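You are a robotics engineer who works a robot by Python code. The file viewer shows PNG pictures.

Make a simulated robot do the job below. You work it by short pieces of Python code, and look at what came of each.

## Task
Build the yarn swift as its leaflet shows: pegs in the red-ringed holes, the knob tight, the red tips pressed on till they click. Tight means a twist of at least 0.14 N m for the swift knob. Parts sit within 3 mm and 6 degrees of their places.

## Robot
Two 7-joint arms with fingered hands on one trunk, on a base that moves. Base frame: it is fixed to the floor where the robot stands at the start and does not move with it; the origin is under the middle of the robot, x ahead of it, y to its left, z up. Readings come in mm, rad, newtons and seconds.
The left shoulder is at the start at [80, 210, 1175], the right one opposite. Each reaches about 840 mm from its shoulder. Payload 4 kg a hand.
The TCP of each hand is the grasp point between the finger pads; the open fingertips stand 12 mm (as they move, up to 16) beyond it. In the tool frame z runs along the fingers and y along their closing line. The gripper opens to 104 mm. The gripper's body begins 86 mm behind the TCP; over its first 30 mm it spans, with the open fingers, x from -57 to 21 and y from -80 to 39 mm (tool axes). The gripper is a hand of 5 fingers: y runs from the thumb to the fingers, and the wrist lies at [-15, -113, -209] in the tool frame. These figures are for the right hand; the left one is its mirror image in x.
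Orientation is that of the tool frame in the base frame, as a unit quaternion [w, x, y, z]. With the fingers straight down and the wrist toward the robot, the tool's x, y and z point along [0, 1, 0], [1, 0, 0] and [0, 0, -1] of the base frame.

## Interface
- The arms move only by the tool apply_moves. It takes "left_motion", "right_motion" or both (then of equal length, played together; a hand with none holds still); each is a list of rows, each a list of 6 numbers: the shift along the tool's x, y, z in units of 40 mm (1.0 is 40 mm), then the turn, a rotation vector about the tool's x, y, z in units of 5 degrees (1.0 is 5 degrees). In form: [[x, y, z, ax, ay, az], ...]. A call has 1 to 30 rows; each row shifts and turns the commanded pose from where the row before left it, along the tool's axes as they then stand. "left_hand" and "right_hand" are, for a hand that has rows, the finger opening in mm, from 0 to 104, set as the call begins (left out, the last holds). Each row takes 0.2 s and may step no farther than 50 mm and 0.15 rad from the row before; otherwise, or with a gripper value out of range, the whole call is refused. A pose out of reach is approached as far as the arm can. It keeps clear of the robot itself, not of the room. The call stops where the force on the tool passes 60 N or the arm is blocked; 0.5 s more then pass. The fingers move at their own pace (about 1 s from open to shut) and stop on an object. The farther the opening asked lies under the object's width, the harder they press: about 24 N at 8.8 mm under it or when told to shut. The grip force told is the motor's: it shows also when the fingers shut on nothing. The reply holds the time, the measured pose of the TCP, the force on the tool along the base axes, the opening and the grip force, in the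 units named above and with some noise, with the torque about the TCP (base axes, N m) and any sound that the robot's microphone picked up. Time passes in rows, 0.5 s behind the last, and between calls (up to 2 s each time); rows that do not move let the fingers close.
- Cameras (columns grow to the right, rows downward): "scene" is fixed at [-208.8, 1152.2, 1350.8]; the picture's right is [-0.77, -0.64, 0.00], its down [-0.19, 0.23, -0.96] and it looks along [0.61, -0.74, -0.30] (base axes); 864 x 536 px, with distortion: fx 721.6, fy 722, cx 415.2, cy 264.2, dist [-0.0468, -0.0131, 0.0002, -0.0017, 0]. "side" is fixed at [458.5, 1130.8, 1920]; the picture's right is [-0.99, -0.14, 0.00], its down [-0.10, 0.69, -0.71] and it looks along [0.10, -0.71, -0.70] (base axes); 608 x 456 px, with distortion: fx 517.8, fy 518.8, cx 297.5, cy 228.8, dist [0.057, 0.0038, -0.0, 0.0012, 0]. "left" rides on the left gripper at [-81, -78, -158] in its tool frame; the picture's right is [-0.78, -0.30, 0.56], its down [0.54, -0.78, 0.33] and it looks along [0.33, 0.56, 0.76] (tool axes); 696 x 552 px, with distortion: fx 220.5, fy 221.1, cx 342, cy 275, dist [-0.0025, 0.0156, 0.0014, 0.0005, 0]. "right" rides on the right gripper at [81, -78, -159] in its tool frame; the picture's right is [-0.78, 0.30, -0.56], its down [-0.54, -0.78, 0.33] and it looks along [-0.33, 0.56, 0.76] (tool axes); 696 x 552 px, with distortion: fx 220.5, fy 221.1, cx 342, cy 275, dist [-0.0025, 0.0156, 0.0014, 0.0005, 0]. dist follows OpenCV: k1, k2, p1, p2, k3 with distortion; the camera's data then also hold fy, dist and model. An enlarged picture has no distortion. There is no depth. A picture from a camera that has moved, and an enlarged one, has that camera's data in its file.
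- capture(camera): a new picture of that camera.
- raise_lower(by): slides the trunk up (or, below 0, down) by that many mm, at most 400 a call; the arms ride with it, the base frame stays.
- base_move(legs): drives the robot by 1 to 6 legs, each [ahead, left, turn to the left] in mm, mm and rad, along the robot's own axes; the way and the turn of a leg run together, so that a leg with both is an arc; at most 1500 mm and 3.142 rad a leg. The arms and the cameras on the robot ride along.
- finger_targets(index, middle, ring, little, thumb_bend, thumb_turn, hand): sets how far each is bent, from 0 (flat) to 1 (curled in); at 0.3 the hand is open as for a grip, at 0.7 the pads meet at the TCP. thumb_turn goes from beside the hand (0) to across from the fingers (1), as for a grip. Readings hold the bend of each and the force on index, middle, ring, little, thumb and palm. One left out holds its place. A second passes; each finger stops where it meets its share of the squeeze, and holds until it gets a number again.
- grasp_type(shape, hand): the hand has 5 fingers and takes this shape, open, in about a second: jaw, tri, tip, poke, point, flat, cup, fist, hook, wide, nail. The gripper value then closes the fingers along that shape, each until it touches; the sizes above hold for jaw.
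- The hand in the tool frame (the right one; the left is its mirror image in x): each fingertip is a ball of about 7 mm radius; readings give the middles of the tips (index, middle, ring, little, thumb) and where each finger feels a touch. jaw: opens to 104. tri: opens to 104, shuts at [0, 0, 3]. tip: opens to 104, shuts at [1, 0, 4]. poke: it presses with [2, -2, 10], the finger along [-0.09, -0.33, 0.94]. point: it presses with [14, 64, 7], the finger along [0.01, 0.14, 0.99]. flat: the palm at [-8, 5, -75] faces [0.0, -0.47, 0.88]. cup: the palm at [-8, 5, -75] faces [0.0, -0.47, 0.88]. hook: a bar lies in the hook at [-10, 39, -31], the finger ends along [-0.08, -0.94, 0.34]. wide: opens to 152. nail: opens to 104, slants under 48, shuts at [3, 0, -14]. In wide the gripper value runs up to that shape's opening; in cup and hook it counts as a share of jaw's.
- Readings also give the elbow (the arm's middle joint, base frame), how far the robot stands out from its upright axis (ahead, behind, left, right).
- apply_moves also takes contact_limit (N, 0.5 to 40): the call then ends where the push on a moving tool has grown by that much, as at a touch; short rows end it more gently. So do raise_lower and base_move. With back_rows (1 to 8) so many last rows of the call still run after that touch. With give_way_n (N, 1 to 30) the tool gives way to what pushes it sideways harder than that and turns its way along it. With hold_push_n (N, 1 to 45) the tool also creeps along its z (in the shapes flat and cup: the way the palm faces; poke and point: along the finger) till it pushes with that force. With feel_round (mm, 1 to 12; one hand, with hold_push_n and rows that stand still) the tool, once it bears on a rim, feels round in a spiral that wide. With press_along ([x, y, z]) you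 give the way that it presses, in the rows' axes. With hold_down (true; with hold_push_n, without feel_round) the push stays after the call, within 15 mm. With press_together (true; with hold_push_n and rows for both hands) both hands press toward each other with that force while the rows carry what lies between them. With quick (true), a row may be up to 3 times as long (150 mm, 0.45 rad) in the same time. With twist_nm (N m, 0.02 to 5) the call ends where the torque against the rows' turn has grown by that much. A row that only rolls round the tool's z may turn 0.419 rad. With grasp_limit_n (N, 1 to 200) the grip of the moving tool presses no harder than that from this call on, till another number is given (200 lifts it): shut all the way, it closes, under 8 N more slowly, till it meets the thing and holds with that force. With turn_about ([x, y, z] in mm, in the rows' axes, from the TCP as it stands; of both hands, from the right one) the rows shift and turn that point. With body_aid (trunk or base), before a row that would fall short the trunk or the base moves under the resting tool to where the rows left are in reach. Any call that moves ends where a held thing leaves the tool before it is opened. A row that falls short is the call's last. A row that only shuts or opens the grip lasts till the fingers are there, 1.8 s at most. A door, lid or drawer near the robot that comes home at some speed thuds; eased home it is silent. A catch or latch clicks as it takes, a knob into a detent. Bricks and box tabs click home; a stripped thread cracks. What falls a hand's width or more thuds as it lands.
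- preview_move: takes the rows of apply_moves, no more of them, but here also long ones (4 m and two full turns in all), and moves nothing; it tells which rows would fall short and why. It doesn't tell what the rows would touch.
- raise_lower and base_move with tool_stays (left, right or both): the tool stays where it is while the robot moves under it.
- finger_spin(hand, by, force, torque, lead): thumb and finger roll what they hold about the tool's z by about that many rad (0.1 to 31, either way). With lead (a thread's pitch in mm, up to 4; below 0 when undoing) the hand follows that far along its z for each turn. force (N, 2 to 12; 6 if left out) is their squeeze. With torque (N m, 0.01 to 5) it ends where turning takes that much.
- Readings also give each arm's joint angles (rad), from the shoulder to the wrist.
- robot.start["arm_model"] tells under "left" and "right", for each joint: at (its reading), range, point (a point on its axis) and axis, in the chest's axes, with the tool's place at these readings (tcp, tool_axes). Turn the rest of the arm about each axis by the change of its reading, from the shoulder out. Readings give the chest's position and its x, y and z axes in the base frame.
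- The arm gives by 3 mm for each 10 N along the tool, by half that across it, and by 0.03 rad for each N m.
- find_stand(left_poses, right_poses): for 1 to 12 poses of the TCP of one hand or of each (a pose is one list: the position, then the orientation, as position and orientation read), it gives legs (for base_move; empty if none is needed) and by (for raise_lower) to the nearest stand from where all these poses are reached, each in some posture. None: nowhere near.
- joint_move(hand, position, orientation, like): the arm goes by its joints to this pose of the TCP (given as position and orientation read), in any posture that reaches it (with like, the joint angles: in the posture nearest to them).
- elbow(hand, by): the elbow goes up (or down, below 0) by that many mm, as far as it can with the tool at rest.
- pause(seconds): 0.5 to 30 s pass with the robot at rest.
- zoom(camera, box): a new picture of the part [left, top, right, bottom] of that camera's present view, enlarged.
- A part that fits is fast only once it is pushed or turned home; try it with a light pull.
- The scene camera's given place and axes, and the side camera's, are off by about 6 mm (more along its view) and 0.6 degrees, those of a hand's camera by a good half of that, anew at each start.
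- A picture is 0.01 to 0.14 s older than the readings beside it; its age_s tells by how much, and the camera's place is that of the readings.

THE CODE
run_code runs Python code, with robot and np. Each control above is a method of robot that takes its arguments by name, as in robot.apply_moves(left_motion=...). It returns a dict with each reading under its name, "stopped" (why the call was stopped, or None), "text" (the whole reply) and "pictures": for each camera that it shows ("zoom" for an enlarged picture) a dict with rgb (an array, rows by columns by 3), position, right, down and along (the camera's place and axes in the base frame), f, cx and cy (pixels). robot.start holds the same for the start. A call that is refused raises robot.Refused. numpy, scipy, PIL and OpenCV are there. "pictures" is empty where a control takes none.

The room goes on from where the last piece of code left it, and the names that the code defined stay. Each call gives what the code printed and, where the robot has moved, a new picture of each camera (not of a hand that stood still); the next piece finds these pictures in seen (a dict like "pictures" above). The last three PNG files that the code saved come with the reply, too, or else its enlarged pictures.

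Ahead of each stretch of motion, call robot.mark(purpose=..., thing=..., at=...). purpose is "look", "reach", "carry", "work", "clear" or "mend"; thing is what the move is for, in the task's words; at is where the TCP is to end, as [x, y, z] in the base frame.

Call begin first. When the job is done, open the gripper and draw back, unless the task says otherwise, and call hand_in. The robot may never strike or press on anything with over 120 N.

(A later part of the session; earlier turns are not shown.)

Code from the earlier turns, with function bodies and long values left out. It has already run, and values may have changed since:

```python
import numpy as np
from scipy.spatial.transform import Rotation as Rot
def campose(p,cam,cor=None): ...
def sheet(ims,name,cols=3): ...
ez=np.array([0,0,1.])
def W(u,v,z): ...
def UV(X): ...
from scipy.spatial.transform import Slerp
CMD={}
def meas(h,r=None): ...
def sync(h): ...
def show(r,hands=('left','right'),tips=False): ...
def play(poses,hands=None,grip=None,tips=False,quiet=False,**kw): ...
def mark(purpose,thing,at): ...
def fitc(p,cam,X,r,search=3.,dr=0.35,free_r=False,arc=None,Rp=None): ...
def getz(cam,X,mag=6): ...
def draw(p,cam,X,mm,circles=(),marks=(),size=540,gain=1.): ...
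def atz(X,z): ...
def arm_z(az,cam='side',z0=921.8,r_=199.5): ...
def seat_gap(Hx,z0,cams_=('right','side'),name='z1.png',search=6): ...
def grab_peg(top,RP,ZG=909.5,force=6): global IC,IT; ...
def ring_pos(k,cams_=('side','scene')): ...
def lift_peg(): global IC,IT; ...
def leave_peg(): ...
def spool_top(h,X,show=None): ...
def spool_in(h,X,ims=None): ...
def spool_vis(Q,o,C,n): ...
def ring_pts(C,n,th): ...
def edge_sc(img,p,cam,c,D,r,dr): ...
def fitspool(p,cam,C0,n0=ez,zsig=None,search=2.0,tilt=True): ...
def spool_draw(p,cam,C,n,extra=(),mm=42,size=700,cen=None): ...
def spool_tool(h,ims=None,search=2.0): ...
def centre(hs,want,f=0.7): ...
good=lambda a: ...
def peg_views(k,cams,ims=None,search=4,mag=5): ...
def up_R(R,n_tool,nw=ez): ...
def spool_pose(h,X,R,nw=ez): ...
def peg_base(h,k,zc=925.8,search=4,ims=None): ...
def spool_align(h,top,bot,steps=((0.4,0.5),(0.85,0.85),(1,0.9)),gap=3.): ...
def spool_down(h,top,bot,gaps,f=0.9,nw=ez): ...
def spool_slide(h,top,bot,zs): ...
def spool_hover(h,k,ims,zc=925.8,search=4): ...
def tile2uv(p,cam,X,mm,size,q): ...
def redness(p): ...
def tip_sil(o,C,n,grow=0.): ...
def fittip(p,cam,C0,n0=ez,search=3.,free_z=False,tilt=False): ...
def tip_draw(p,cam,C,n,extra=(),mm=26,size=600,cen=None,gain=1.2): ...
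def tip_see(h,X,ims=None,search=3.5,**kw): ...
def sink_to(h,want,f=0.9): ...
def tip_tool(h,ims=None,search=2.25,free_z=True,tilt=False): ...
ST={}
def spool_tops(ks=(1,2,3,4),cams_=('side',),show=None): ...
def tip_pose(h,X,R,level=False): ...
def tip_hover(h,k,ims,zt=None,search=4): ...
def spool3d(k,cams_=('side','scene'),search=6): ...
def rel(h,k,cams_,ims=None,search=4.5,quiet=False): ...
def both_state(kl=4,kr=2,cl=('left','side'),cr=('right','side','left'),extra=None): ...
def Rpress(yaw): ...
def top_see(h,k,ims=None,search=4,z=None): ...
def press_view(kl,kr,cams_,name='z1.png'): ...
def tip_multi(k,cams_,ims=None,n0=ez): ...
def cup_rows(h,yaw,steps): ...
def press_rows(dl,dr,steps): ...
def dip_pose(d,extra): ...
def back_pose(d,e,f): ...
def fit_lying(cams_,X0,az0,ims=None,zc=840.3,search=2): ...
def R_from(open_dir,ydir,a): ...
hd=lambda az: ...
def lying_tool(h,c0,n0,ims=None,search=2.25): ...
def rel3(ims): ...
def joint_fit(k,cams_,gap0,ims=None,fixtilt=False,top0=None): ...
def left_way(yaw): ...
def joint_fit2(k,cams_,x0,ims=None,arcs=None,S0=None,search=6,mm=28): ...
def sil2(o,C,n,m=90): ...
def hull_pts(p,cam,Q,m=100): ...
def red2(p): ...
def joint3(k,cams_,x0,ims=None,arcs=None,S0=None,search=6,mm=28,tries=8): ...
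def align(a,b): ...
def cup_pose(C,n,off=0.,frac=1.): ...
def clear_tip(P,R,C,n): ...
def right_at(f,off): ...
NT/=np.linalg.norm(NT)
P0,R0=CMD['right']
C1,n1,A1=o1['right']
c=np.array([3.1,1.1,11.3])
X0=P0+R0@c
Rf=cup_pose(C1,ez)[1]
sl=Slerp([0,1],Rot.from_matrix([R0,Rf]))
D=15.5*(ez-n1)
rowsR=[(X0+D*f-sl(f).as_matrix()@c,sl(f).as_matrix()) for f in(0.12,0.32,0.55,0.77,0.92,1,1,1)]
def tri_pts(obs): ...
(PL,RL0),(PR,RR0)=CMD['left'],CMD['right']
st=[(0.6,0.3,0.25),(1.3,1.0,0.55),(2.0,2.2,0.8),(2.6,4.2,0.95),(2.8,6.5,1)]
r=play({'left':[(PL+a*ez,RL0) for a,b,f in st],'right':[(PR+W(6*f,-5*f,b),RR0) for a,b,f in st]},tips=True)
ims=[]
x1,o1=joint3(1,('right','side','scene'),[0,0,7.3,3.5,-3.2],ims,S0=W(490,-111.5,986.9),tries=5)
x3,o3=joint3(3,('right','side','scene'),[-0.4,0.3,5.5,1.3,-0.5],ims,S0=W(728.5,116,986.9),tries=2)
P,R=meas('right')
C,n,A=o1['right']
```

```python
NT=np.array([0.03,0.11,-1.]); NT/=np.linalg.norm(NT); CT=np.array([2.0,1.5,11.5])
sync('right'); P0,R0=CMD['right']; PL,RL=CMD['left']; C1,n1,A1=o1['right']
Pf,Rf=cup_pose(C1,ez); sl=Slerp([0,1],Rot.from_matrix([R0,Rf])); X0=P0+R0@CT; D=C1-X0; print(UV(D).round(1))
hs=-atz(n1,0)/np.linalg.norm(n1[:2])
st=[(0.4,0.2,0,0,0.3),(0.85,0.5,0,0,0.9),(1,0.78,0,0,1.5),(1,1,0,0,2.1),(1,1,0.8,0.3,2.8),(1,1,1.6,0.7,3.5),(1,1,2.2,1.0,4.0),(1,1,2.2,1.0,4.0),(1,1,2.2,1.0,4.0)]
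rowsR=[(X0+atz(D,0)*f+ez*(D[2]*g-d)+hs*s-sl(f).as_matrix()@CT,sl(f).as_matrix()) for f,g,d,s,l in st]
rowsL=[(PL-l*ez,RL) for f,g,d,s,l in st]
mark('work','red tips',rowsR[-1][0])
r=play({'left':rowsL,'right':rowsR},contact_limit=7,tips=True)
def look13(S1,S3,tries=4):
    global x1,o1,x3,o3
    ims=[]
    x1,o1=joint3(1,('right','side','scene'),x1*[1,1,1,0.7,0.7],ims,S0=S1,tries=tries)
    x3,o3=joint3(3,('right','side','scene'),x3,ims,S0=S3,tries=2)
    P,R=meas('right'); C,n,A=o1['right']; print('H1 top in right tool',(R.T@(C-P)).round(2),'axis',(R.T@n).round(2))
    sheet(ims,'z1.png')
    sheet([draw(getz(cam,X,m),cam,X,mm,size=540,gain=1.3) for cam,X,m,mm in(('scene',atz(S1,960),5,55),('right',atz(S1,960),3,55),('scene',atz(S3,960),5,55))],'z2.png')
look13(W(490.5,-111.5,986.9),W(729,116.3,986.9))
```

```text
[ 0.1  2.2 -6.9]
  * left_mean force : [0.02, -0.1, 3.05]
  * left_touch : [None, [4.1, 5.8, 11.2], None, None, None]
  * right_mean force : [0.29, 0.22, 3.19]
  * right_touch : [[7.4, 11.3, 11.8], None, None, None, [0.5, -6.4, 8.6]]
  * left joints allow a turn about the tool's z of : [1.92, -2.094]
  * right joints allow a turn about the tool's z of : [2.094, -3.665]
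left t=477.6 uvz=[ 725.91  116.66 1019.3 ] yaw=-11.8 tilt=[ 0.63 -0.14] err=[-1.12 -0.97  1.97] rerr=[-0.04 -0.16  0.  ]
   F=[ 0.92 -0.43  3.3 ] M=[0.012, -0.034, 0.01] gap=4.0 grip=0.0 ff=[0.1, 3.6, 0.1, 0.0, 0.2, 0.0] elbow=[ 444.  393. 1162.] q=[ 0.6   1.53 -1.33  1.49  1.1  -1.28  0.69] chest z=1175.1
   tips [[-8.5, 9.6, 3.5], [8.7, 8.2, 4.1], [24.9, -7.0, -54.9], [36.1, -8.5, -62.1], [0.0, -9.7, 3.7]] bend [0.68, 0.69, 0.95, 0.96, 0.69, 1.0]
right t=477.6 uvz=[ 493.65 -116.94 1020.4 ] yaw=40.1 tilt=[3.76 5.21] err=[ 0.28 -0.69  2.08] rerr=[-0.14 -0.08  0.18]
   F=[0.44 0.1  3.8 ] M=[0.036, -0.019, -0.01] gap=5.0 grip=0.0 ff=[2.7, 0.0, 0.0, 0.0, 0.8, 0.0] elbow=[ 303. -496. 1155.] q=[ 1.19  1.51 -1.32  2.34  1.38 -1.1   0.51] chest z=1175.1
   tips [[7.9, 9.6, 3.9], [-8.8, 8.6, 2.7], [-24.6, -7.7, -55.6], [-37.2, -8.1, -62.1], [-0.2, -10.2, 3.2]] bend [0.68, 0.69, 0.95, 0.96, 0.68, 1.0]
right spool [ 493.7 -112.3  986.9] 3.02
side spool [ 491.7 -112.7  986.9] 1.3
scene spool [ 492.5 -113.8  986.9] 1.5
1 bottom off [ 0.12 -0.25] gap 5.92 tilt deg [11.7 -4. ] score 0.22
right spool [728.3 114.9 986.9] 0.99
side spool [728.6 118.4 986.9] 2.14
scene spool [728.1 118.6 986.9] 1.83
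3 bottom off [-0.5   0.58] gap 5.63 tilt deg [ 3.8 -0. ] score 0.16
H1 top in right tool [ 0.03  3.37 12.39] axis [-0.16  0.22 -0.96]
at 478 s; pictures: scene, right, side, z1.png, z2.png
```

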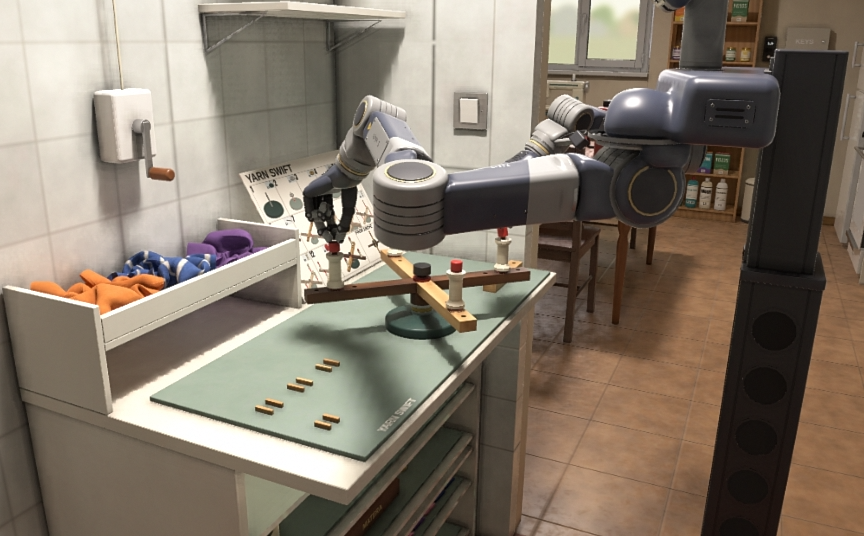

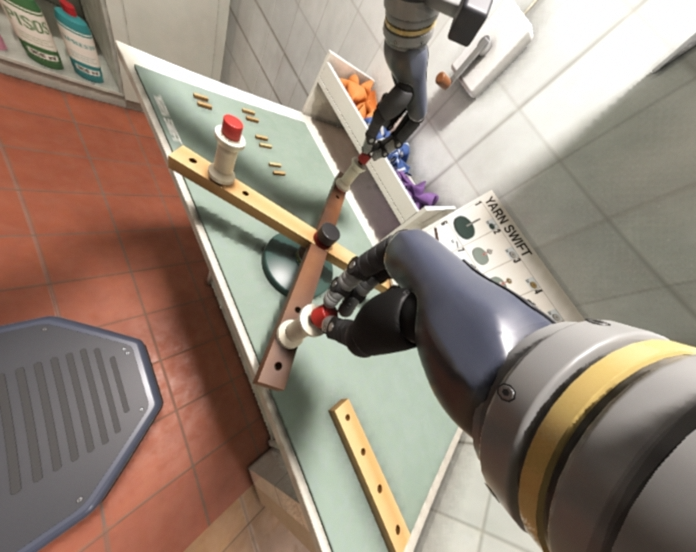

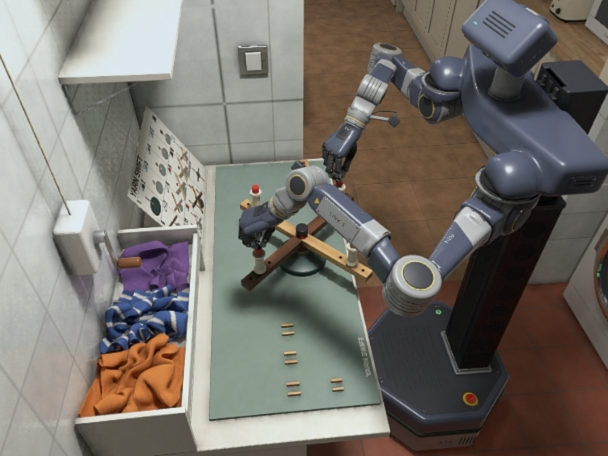

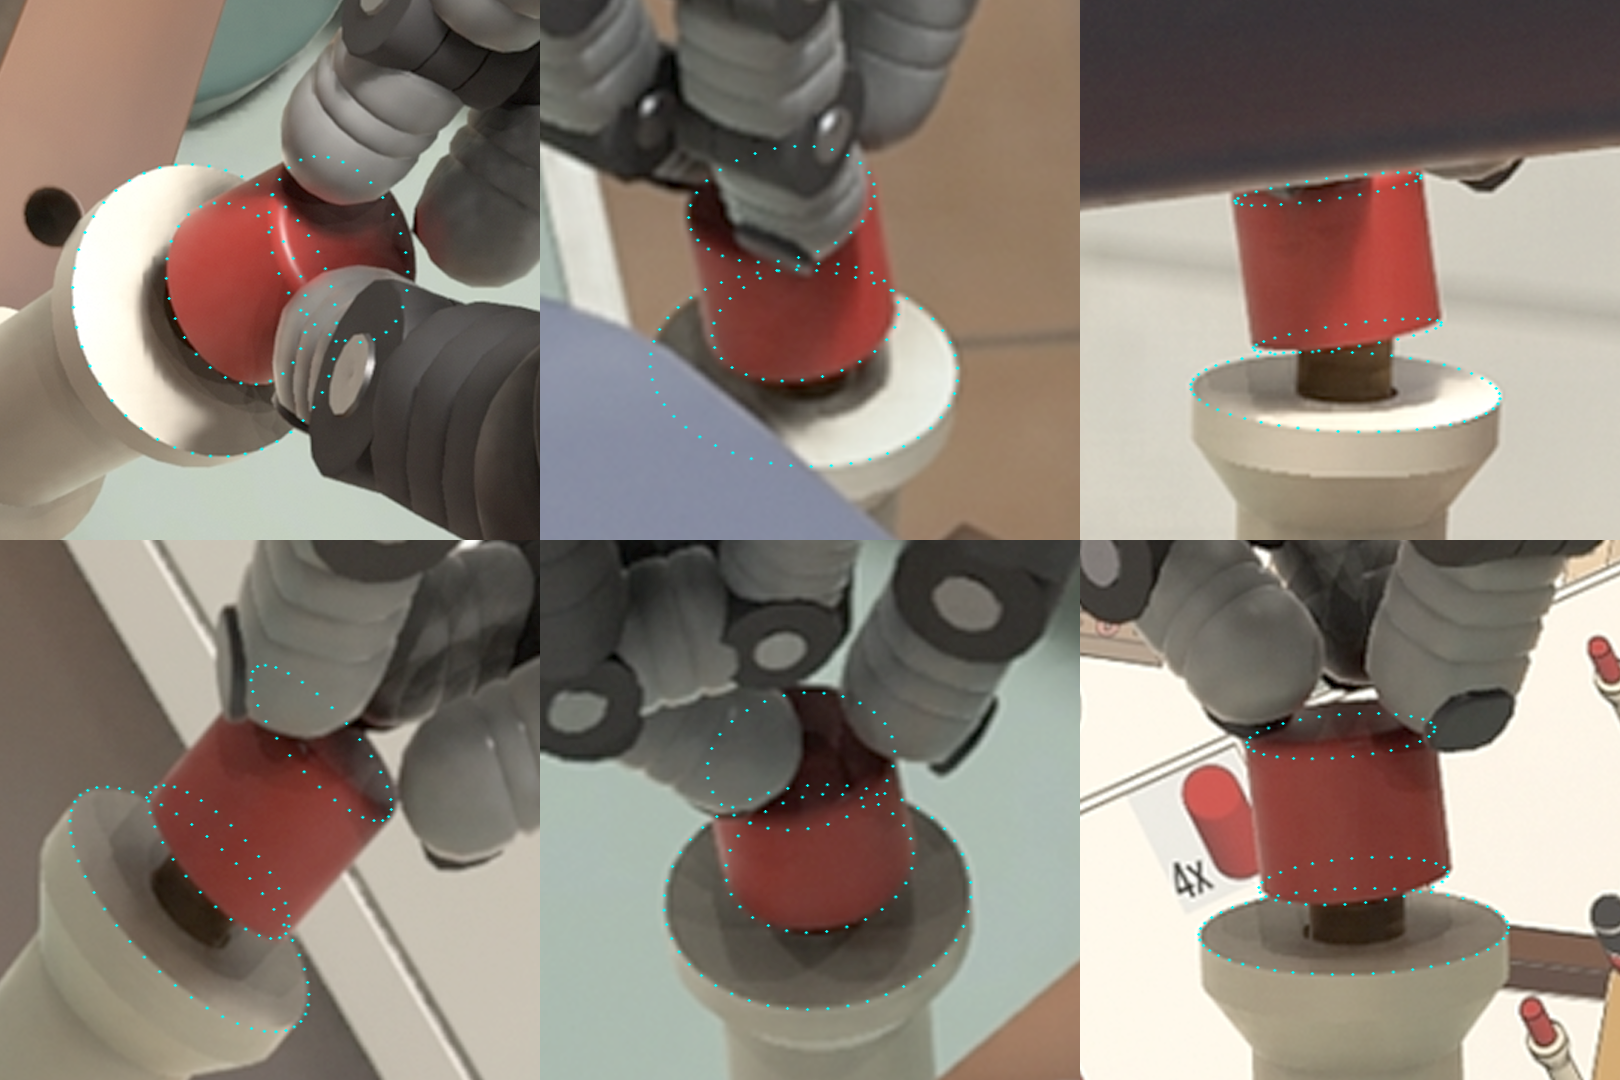

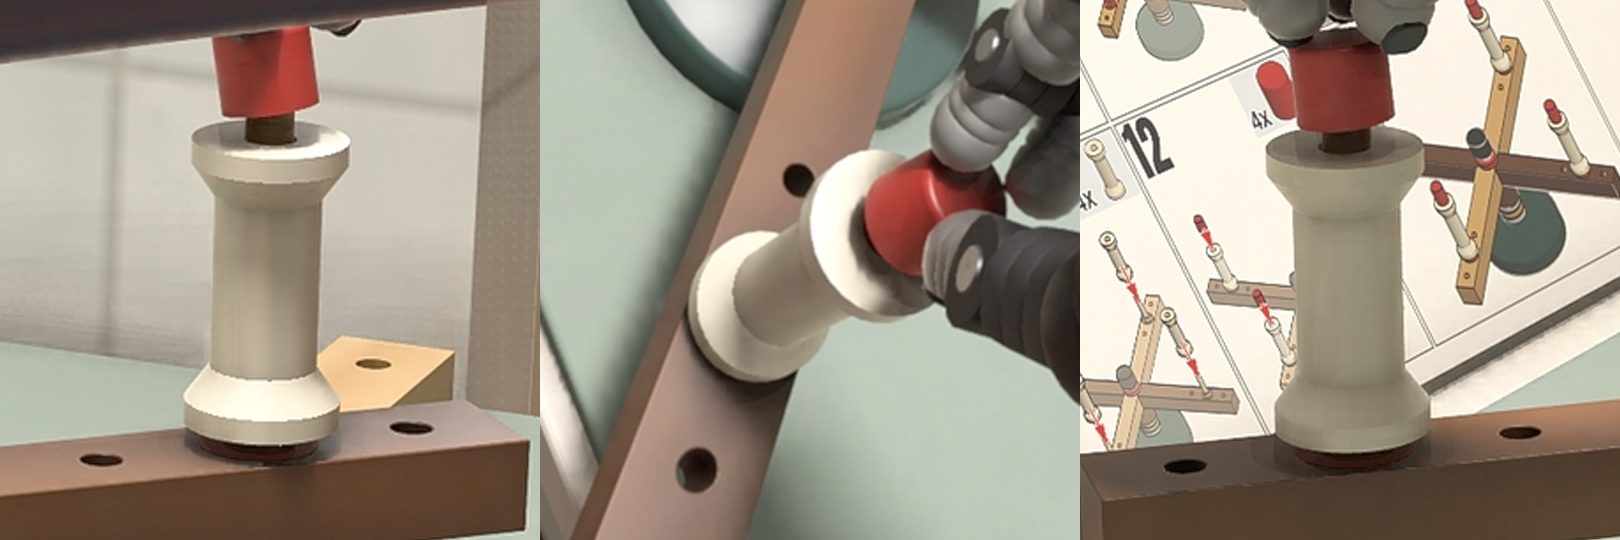

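```python
NT=np.array([0.03,0.22,-1.]); NT/=np.linalg.norm(NT)
P0,R0=CMD['right']; PL,RL=CMD['left']; C1,n1,A1=o1['right']; c=np.array([7.0,10.5,11.8]); X0=P0+R0@c
Rf=cup_pose(C1,ez)[1]; sl=Slerp([0,1],Rot.from_matrix([R0,Rf])); hs=-atz(n1,0)/np.linalg.norm(n1[:2])
print(np.degrees(Rot.from_matrix(R0.T@Rf).magnitude()),'thumb shift',UV((X0-Rf@c+Rf@np.array([0.5,-6.4,8.6]))-(P0+R0@np.array([0.5,-6.4,8.6]))).round(2))
fs=(0.15,0.38,0.62,0.85,1,1,1)
rowsR=[(X0+(hs*1.2-1.0*ez)*f-sl(f).as_matrix()@c,sl(f).as_matrix()) for f in fs]; rowsL=[(PL-1.2*f*ez,RL) for f in fs]
mark('work','red tips',rowsR[-1][0])
r=play({'left':rowsL,'right':rowsR},contact_limit=7,tips=True)
look13(W(491.5,-112.5,986.9),W(728.5,118,986.9))
```

```text
6.128211405793957 thumb shift [-0.04 -0.   -1.83]
  * left_mean force : [0.17, -0.07, 5.65]
  * left_touch : [None, [4.0, 6.3, 11.2], None, None, [1.0, -5.0, 9.9]]
  * right_mean force : [0.66, -0.37, 6.02]
  * right_touch : [[11.5, 8.8, 12.1], [-4.0, 6.2, 11.9], None, None, [1.3, -3.9, 6.6]]
  * left joints allow a turn about the tool's z of : [1.92, -2.094]
  * right joints allow a turn about the tool's z of : [1.92, -3.84]
left t=479.6 uvz=[ 726.22  117.1  1019.3 ] yaw=-11.8 tilt=[ 0.69 -0.24] err=[-0.81 -0.54  3.17] rerr=[-0.13 -0.22 -0.  ]
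   F=[0.73 0.03 6.5 ] M=[0.042, -0.082, 0.02] gap=4.1 grip=0.0 ff=[0.0, 5.7, 0.1, 0.1, 0.4, 0.0] elbow=[ 442.  393. 1157.] q=[ 0.6   1.53 -1.33  1.49  1.1  -1.28  0.68] chest z=1174.1
   tips [[-8.5, 9.6, 3.5], [8.3, 9.2, 3.6], [24.9, -7.0, -54.9], [36.1, -8.5, -62.1], [0.0, -9.7, 3.7]] bend [0.68, 0.69, 0.95, 0.96, 0.68, 1.0]
right t=479.6 uvz=[ 489.72 -117.01 1017.  ] yaw=40.0 tilt=[8.57 9.29] err=[-1.69 -0.49  0.99] rerr=[ 0.08 -0.25  0.14]
   F=[0.22 0.05 5.9 ] M=[0.061, -0.046, -0.03] gap=3.5 grip=0.1 ff=[1.6, 3.9, 0.0, 0.1, 1.3, 0.1] elbow=[ 270. -501. 1126.] q=[ 1.29  1.41 -1.38  2.41  1.27 -1.01  0.47] chest z=1174.1
   tips [[7.4, 9.2, 4.0], [-8.3, 9.1, 3.9], [-24.6, -7.7, -55.6], [-37.2, -8.1, -62.1], [-0.2, -10.2, 3.2]] bend [0.69, 0.68, 0.95, 0.96, 0.68, 1.0]
right spool [ 489.1 -110.8  986.9] 3.39
side spool [ 489.7 -110.8  986.9] 1.43
scene spool [ 489.6 -110.2  986.9] 1.42
1 bottom off [ 0.19 -0.48] gap 5.58 tilt deg [10.9  1.4] score 0.21
right spool [726.2 115.3 986.9] 1.14
side spool [729.1 116.6 986.9] 2.11
scene spool [729.6 115.9 986.9] 1.85
3 bottom off [-0.66  0.36] gap 5.39 tilt deg [6.8 1. ] score 0.16
H1 top in right tool [2.74 3.85 9.98] axis [-0.08  0.37 -0.93]
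at 480 s; pictures: scene, right, side, z1.png, z2.png
```

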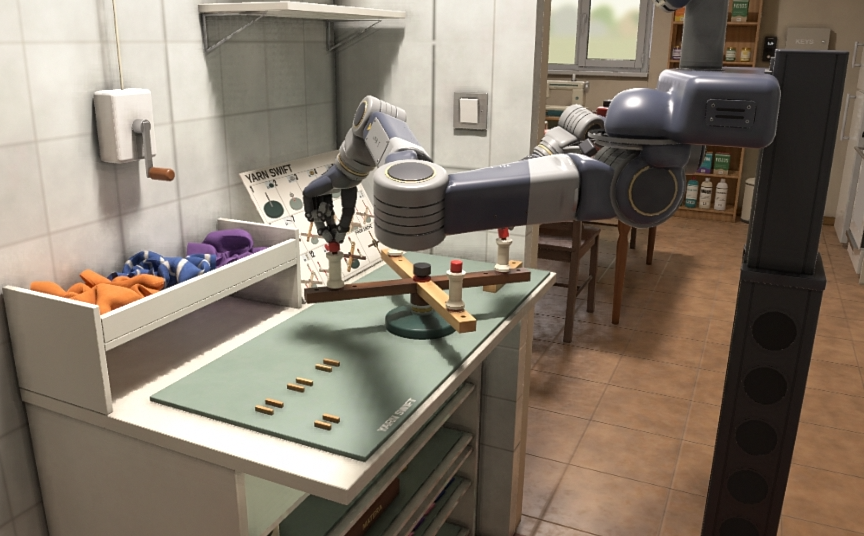

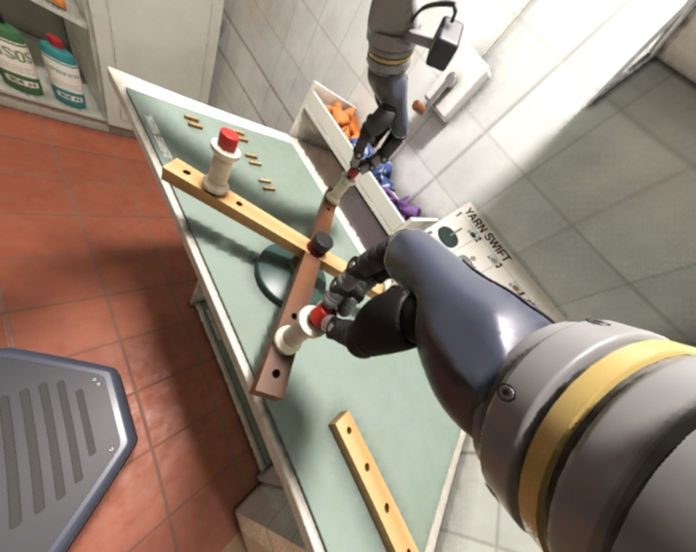

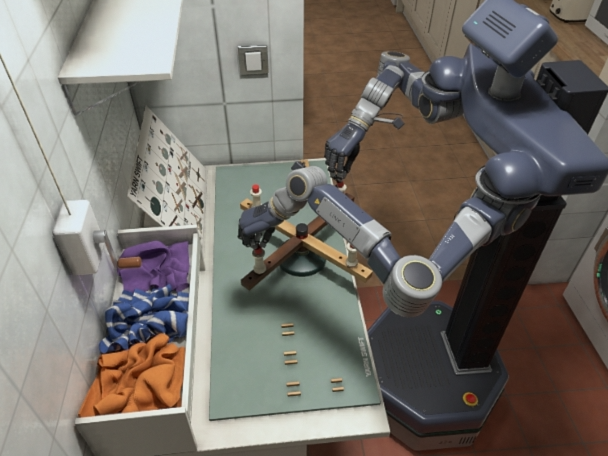

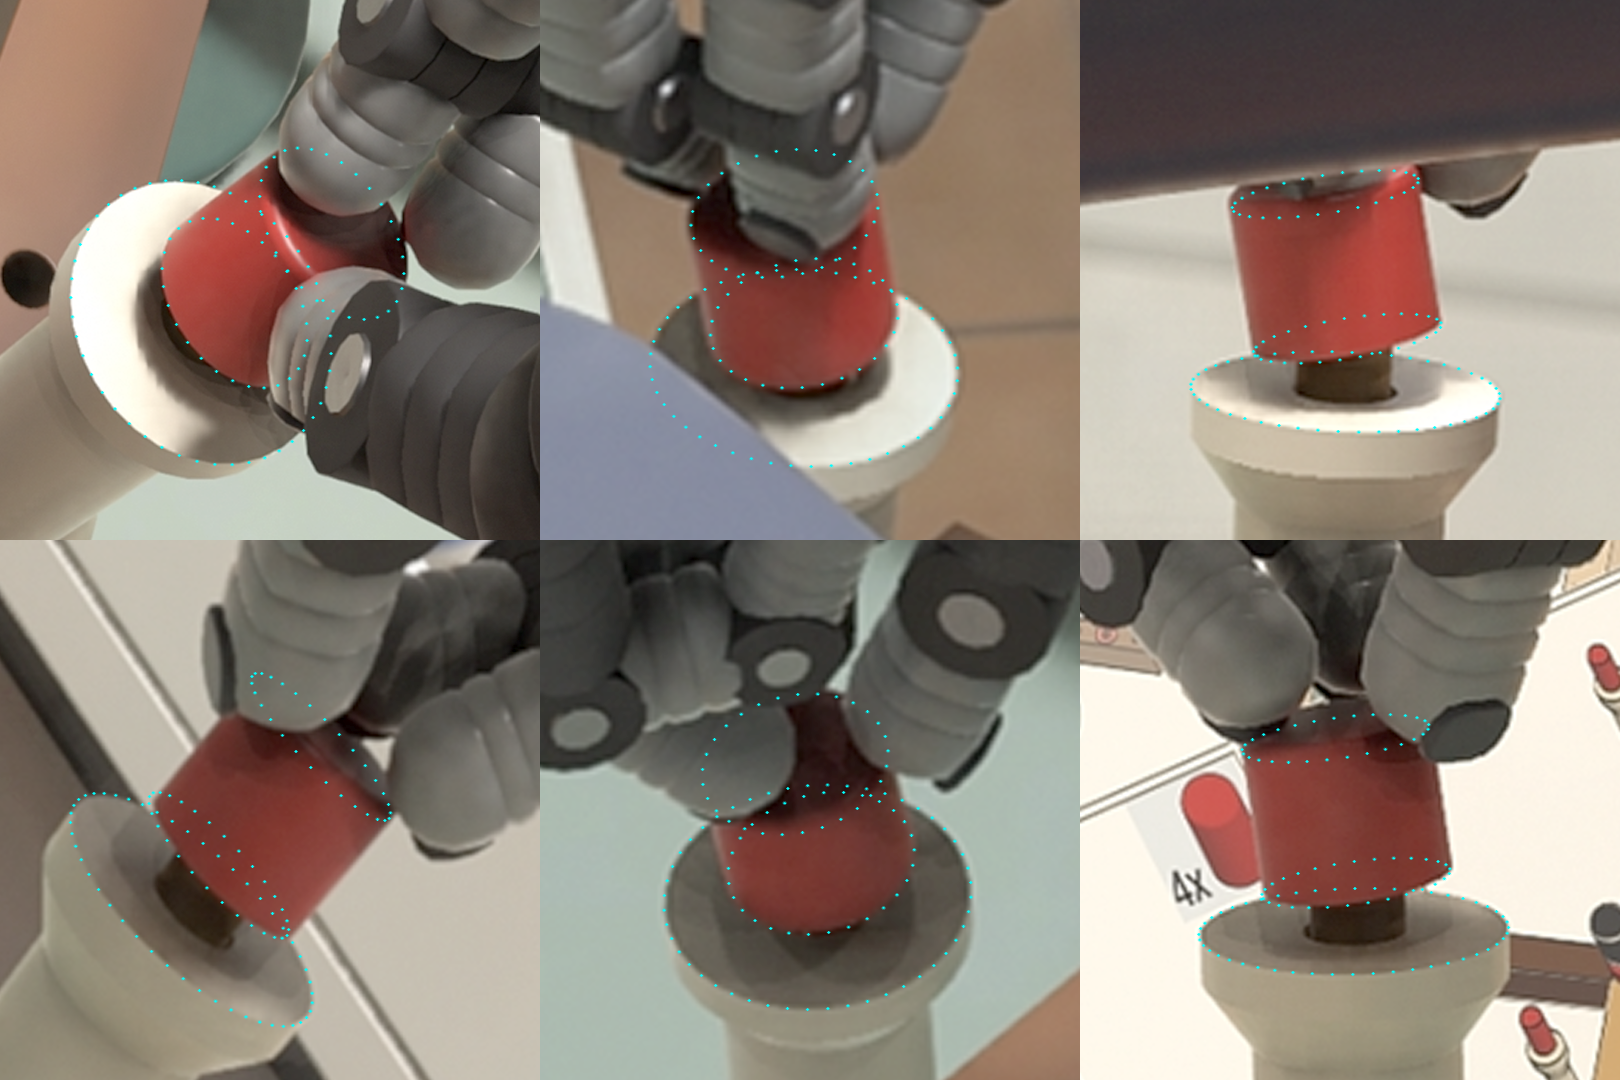

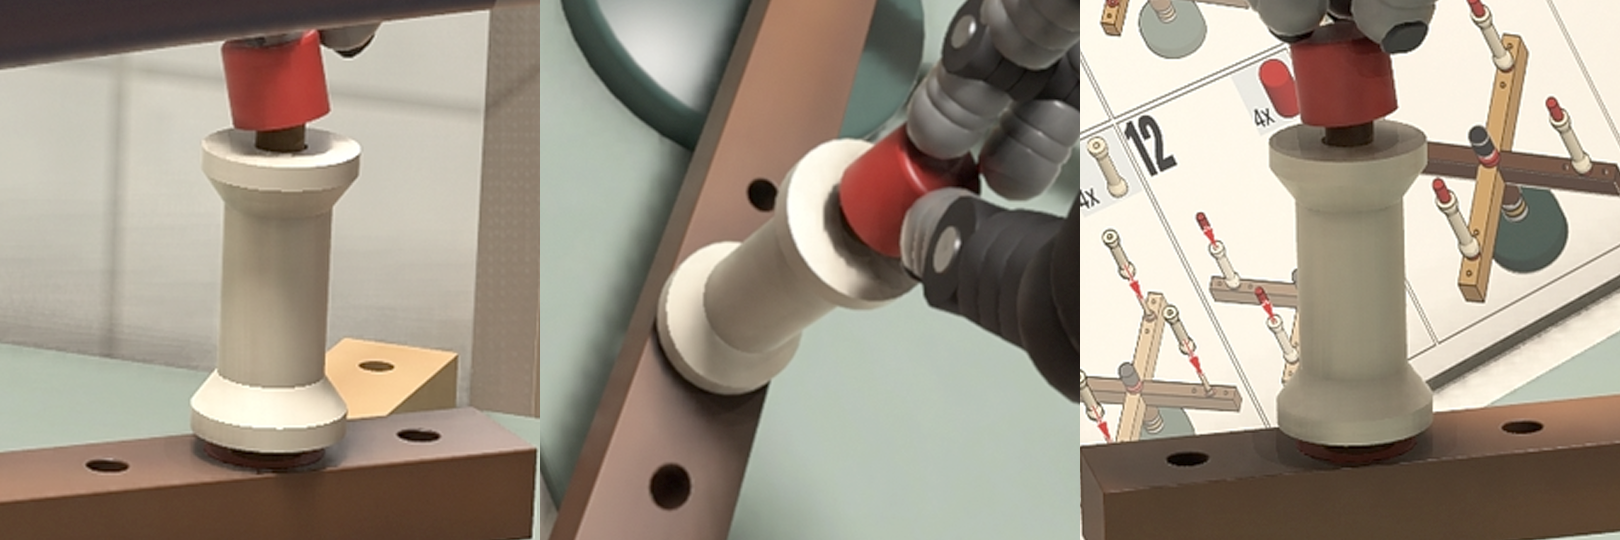

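```python
(PL,RL),(PR,RR)=CMD['left'],CMD['right']
dl=atz(RL@np.array([0.9,-5.2,0.]),0); dr=atz(RR@np.array([3.0,-5.0,0.]),0); print(UV(dl).round(1),UV(dr).round(1))
st=[(0,1.3,1.3),(0,2.9,3.0),(0.15,4.4,4.9),(0.55,4.9,5.6),(0.9,4.4,5.2),(1,3.2,4.0),(1,2.0,2.7),(1,1.0,1.6),(1,0.4,0.9),(1,0.4,0.9),(1,0.4,0.9)]
mark('mend','red tips',PR+dr+0.9*ez)
r=play({'left':[(PL+dl*f+a*ez,RL) for f,a,b in st],'right':[(PR+dr*f+b*ez,RR) for f,a,b in st]},tips=True)
look13(W(490,-111,986.9),W(729,116.5,986.9))
```

```text
[-4.9  1.9  0. ] [-5.7 -0.8  0. ]
  * left_mean force : [0.3, 0.19, 6.15]
  * left_touch : [[-5.3, 10.4, 12.3], [8.4, 5.7, 11.9], None, None, None]
  * right_mean force : [-0.05, -0.18, 5.74]
  * right_touch : [[9.5, 11.0, 12.5], [-4.5, 6.0, 11.6], None, None, None]
  * left joints allow a turn about the tool's z of : [1.92, -2.094]
  * right joints allow a turn about the tool's z of : [0.349, -3.84]
left t=482.3 uvz=[ 721.21  119.35 1020.  ] yaw=-12.0 tilt=[ 0.81 -0.44] err=[-0.91 -0.23  3.47] rerr=[-0.33 -0.34 -0.16]
   F=[0.36 0.22 6.7 ] M=[-0.019, -0.036, -0.01] gap=2.9 grip=0.0 ff=[5.1, 1.6, 0.1, 0.0, 0.0, 0.0] elbow=[ 442.  400. 1160.] q=[ 0.62  1.52 -1.33  1.52  1.1  -1.28  0.69] chest z=1174.1
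   tips [[-8.4, 7.9, 4.1], [8.8, 8.1, 3.9], [24.9, -7.0, -54.9], [36.1, -8.5, -62.1], [0.0, -9.7, 3.7]] bend [0.69, 0.69, 0.95, 0.96, 0.69, 1.0]
right t=482.3 uvz=[ 483.83 -117.53 1020.  ] yaw=40.0 tilt=[8.57 9.29] err=[-1.9  -0.17  3.09] rerr=[ 0.08 -0.25  0.14]
   F=[-0.31 -0.44  5.8 ] M=[0.008, -0.053, -0.01] gap=4.2 grip=0.0 ff=[0.5, 5.9, 0.0, 0.0, 0.0, 0.0] elbow=[ 266. -501. 1126.] q=[ 1.31  1.41 -1.37  2.43  1.28 -1.02  0.47] chest z=1174.1
   tips [[9.6, 8.4, 4.2], [-8.3, 9.1, 3.9], [-24.6, -7.7, -55.6], [-37.2, -8.1, -62.1], [-0.2, -10.2, 3.2]] bend [0.68, 0.69, 0.95, 0.96, 0.69, 1.0]
right spool [ 492.  -109.9  986.9] 2.8
side spool [ 490.5 -111.6  986.9] 1.15
scene spool [ 491.2 -112.4  986.9] 1.42
1 bottom off [ 0.18 -0.11] gap 5.05 tilt deg [ 8.4 -2.7] score 0.17
right spool [729.1 118.  986.9] 1.08
side spool [729.8 117.9 986.9] 1.95
scene spool [728.7 118.7 986.9] 1.64
3 bottom off [-0.56  0.48] gap 5.04 tilt deg [ 6.  -2.7] score 0.16
H1 top in right tool [-2.08  9.5  14.61] axis [-0.1   0.3  -0.95]
at 482 s; pictures: scene, right, left, side, z1.png, z2.png
```

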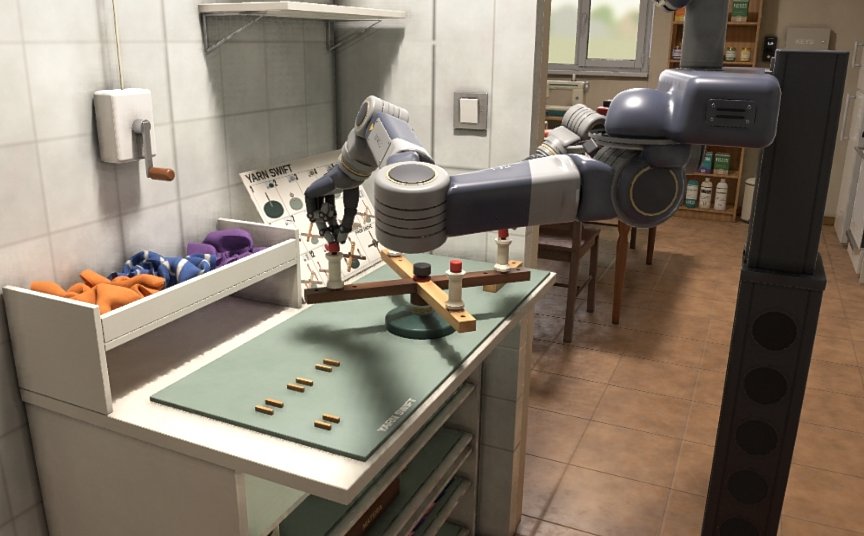

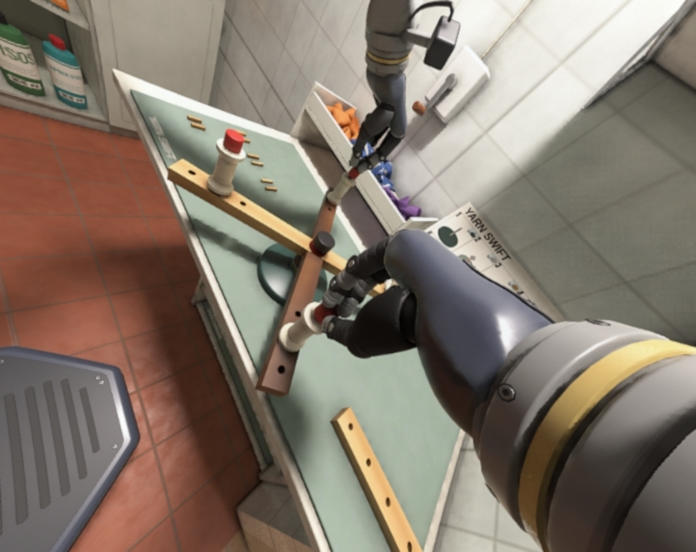

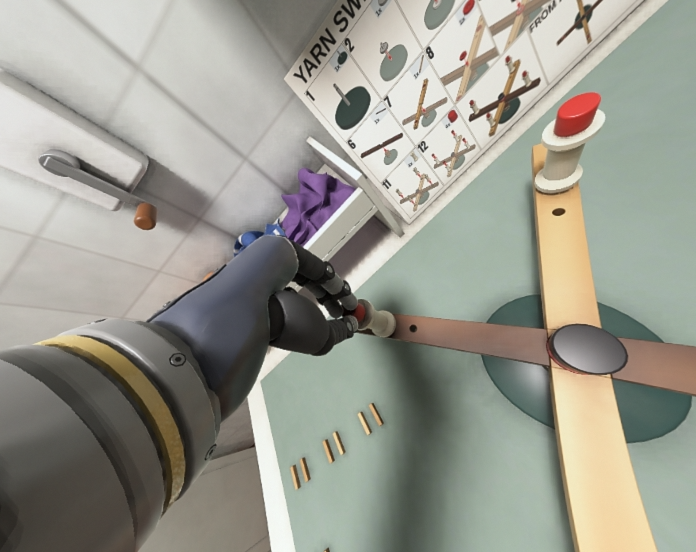

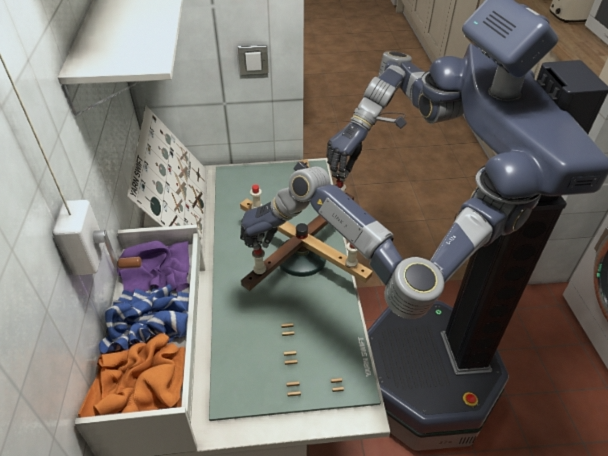

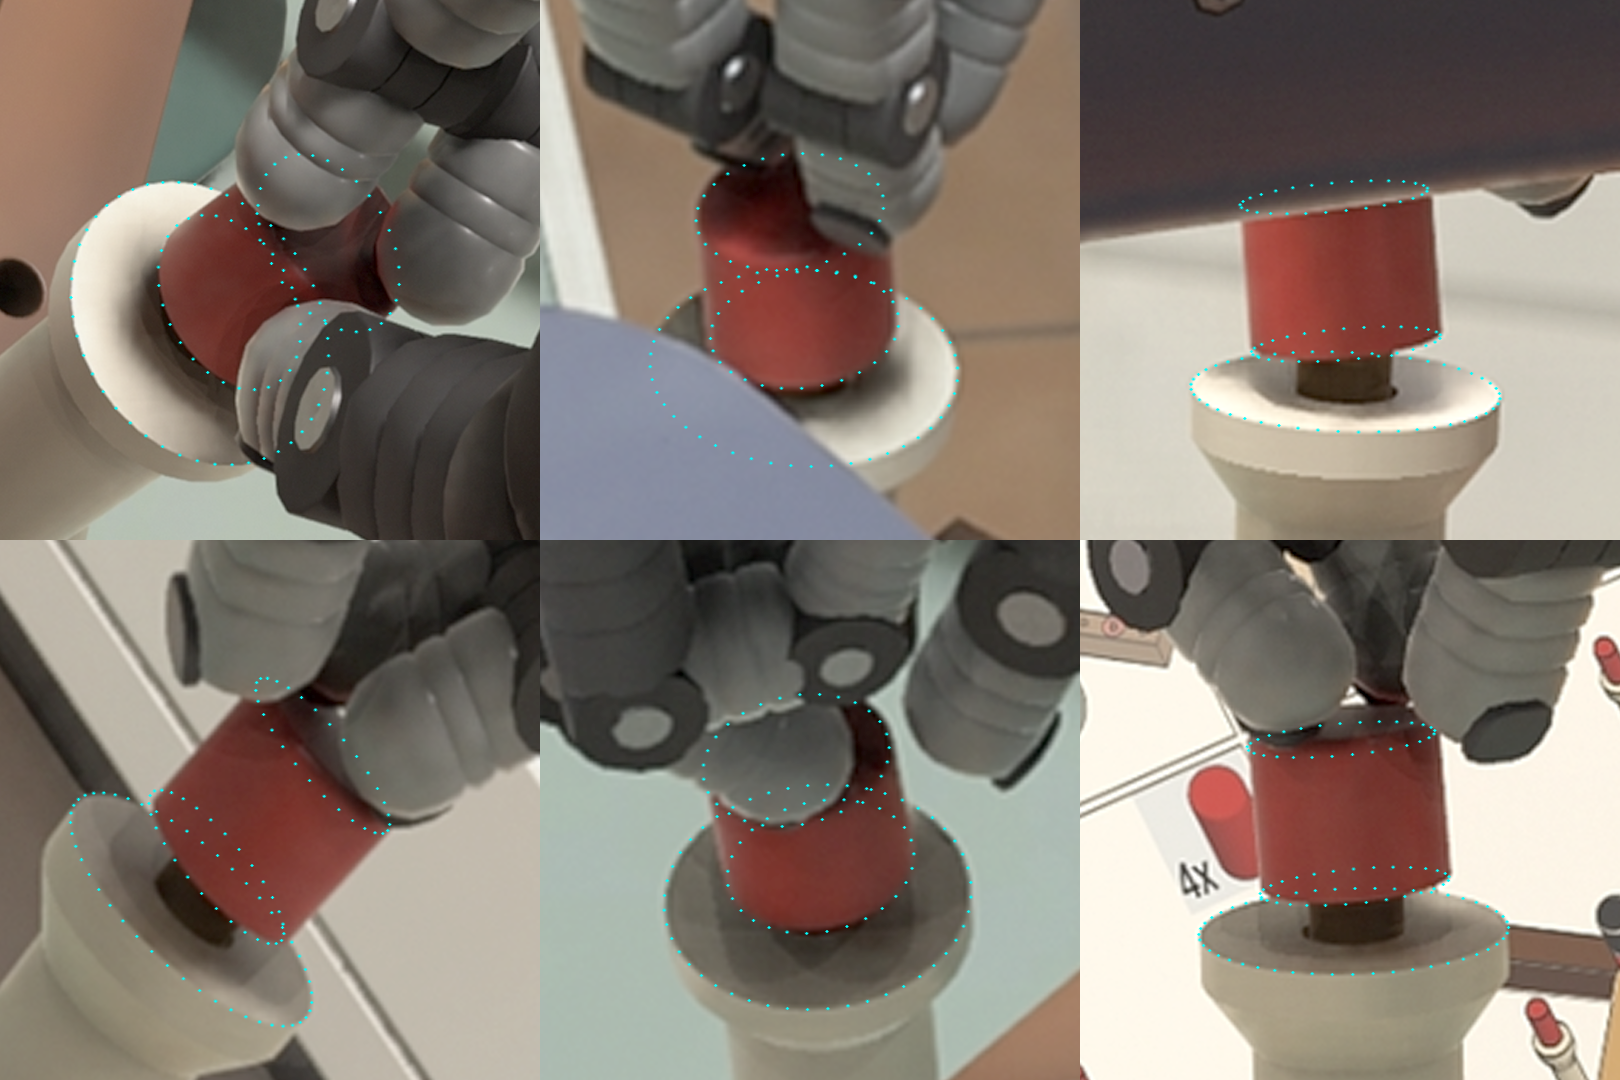

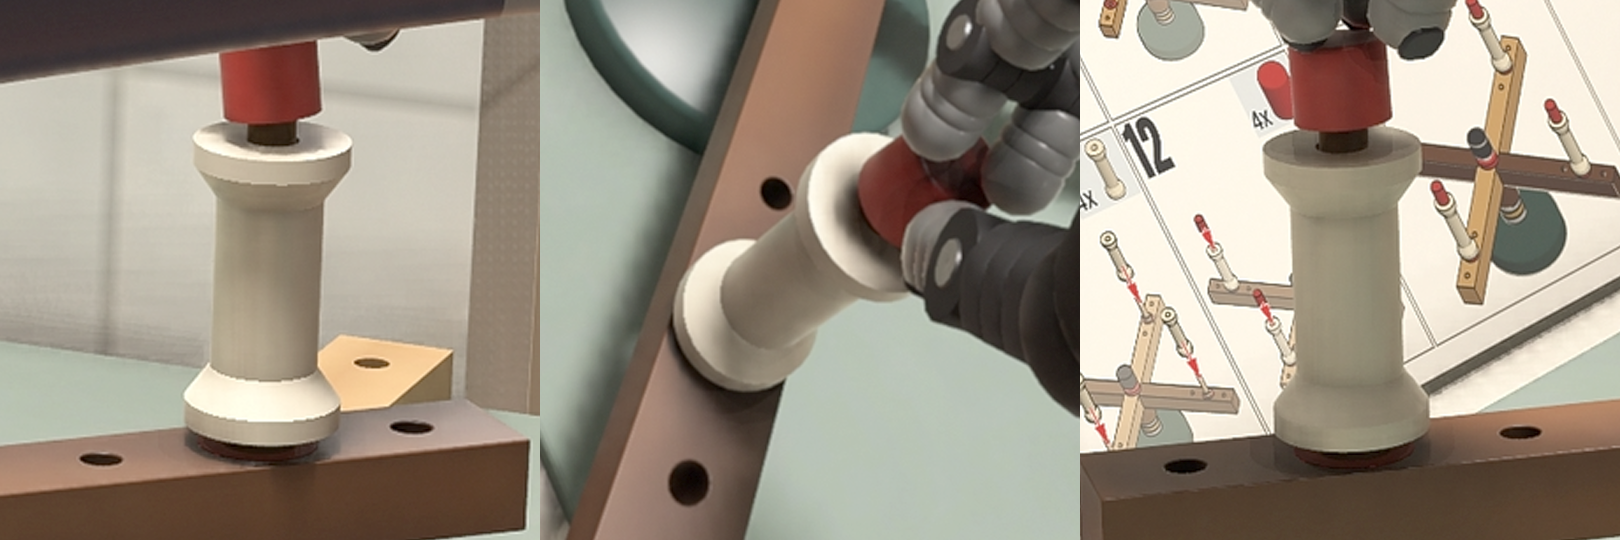

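```python
(PL,RL),(PR,RR)=CMD['left'],CMD['right']
c=np.array([-4.5,6.0,11.6]); X0=PR+RR@c; d=atz(RR@(np.array([9.5,11,12.5])-c),0); d/=np.linalg.norm(d); ax=np.cross(ez,d)
def Rk(f): return Rot.from_rotvec(ax*np.radians(6.5)*f).as_matrix()@RR
print('index shift',UV(Rk(1)@(np.array([9.5,11,12.5])-c)-RR@(np.array([9.5,11,12.5])-c)).round(2))
st=[(0.2,0.2,0),(0.5,0.6,0),(0.8,1.2,0.4),(1,2.1,1.2),(1,3.1,2.2),(1,4.0,3.1),(1,4.0,3.1),(1,4.0,3.1)]
rowsR=[(X0-b*ez-Rk(f)@c,Rk(f)) for f,a,b in st]; rowsL=[(PL-a*ez,RL) for f,a,b in st]
mark('work','red tips',rowsR[-1][0])
r=play({'left':rowsL,'right':rowsR},contact_limit=12,tips=True)
x1[2]=3.5; x3[2]=3.5
look13(W(490.5,-111.5,986.9),W(729,118,986.9))
```

```text
index shift [ 0.01 -0.03 -1.69]
  * left_mean force : [-0.31, -0.15, 6.88]
  * left_touch : [[-5.8, 11.0, 12.4], [9.0, 7.2, 11.4], None, None, None]
  * right_mean force : [-0.68, -0.49, 6.84]
  * right_touch : [[9.0, 9.2, 11.8], [-7.1, 6.4, 10.9], None, None, None]
  * left joints allow a turn about the tool's z of : [1.92, -2.094]
  * right joints allow a turn about the tool's z of : [0.175, -3.84]
  * heard : snap, snap
left t=484.4 uvz=[ 722.    117.51 1016.6 ] yaw=-11.8 tilt=[ 0.82 -0.43] err=[-0.13 -2.07  4.07] rerr=[-0.33 -0.34 -0.  ]
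   F=[-1.26  0.72  6.8 ] M=[0.005, -0.063, 0.01] gap=3.8 grip=0.1 ff=[4.1, 2.7, 0.1, 0.0, 0.0, 0.0] elbow=[ 439.  396. 1159.] q=[ 0.62  1.52 -1.35  1.52  1.1  -1.27  0.7 ] chest z=1175.9
   tips [[-8.9, 8.8, 4.3], [9.4, 9.1, 3.6], [24.9, -7.0, -54.9], [36.1, -8.5, -62.1], [0.0, -9.7, 3.7]] bend [0.68, 0.69, 0.95, 0.96, 0.69, 1.0]
right t=484.4 uvz=[ 483.87 -116.1  1016.3 ] yaw=41.1 tilt=[10.76  3.16] err=[-1.46  0.19  2.68] rerr=[-0.07 -0.22  0.05]
   F=[-0.37  0.6   6.7 ] M=[0.068, -0.058, -0.03] gap=4.1 grip=0.1 ff=[3.1, 3.7, 0.0, 0.1, 0.1, 0.0] elbow=[ 289. -500. 1151.] q=[ 1.22  1.49 -1.37  2.46  1.18 -1.09  0.58] chest z=1175.9
   tips [[9.6, 8.4, 4.2], [-9.2, 9.8, 3.1], [-24.6, -7.7, -55.6], [-37.2, -8.1, -62.1], [-0.2, -10.2, 3.2]] bend [0.68, 0.69, 0.95, 0.96, 0.69, 1.0]
right spool [ 494.7 -110.9  986.9] 1.56
side spool [ 493.2 -118.4  986.9] 0.89
scene spool [ 493.3 -114.7  986.9] 1.08
1 bottom off [ 0.54 -0.86] gap 1.39 tilt deg [-0.9  4.8] score -0.0
right spool [730.1 117.  986.9] 1.2
side spool [730.2 117.1 986.9] 2.03
scene spool [729.4 117.7 986.9] 1.59
3 bottom off [-0.95  0.35] gap 1.36 tilt deg [ 7.2 -1.9] score 0.11
H1 top in right tool [-1.83  9.74 14.23] axis [-0.01  0.22 -0.98]
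at 484 s; pictures: scene, right, left, side, z1.png, z2.png
```

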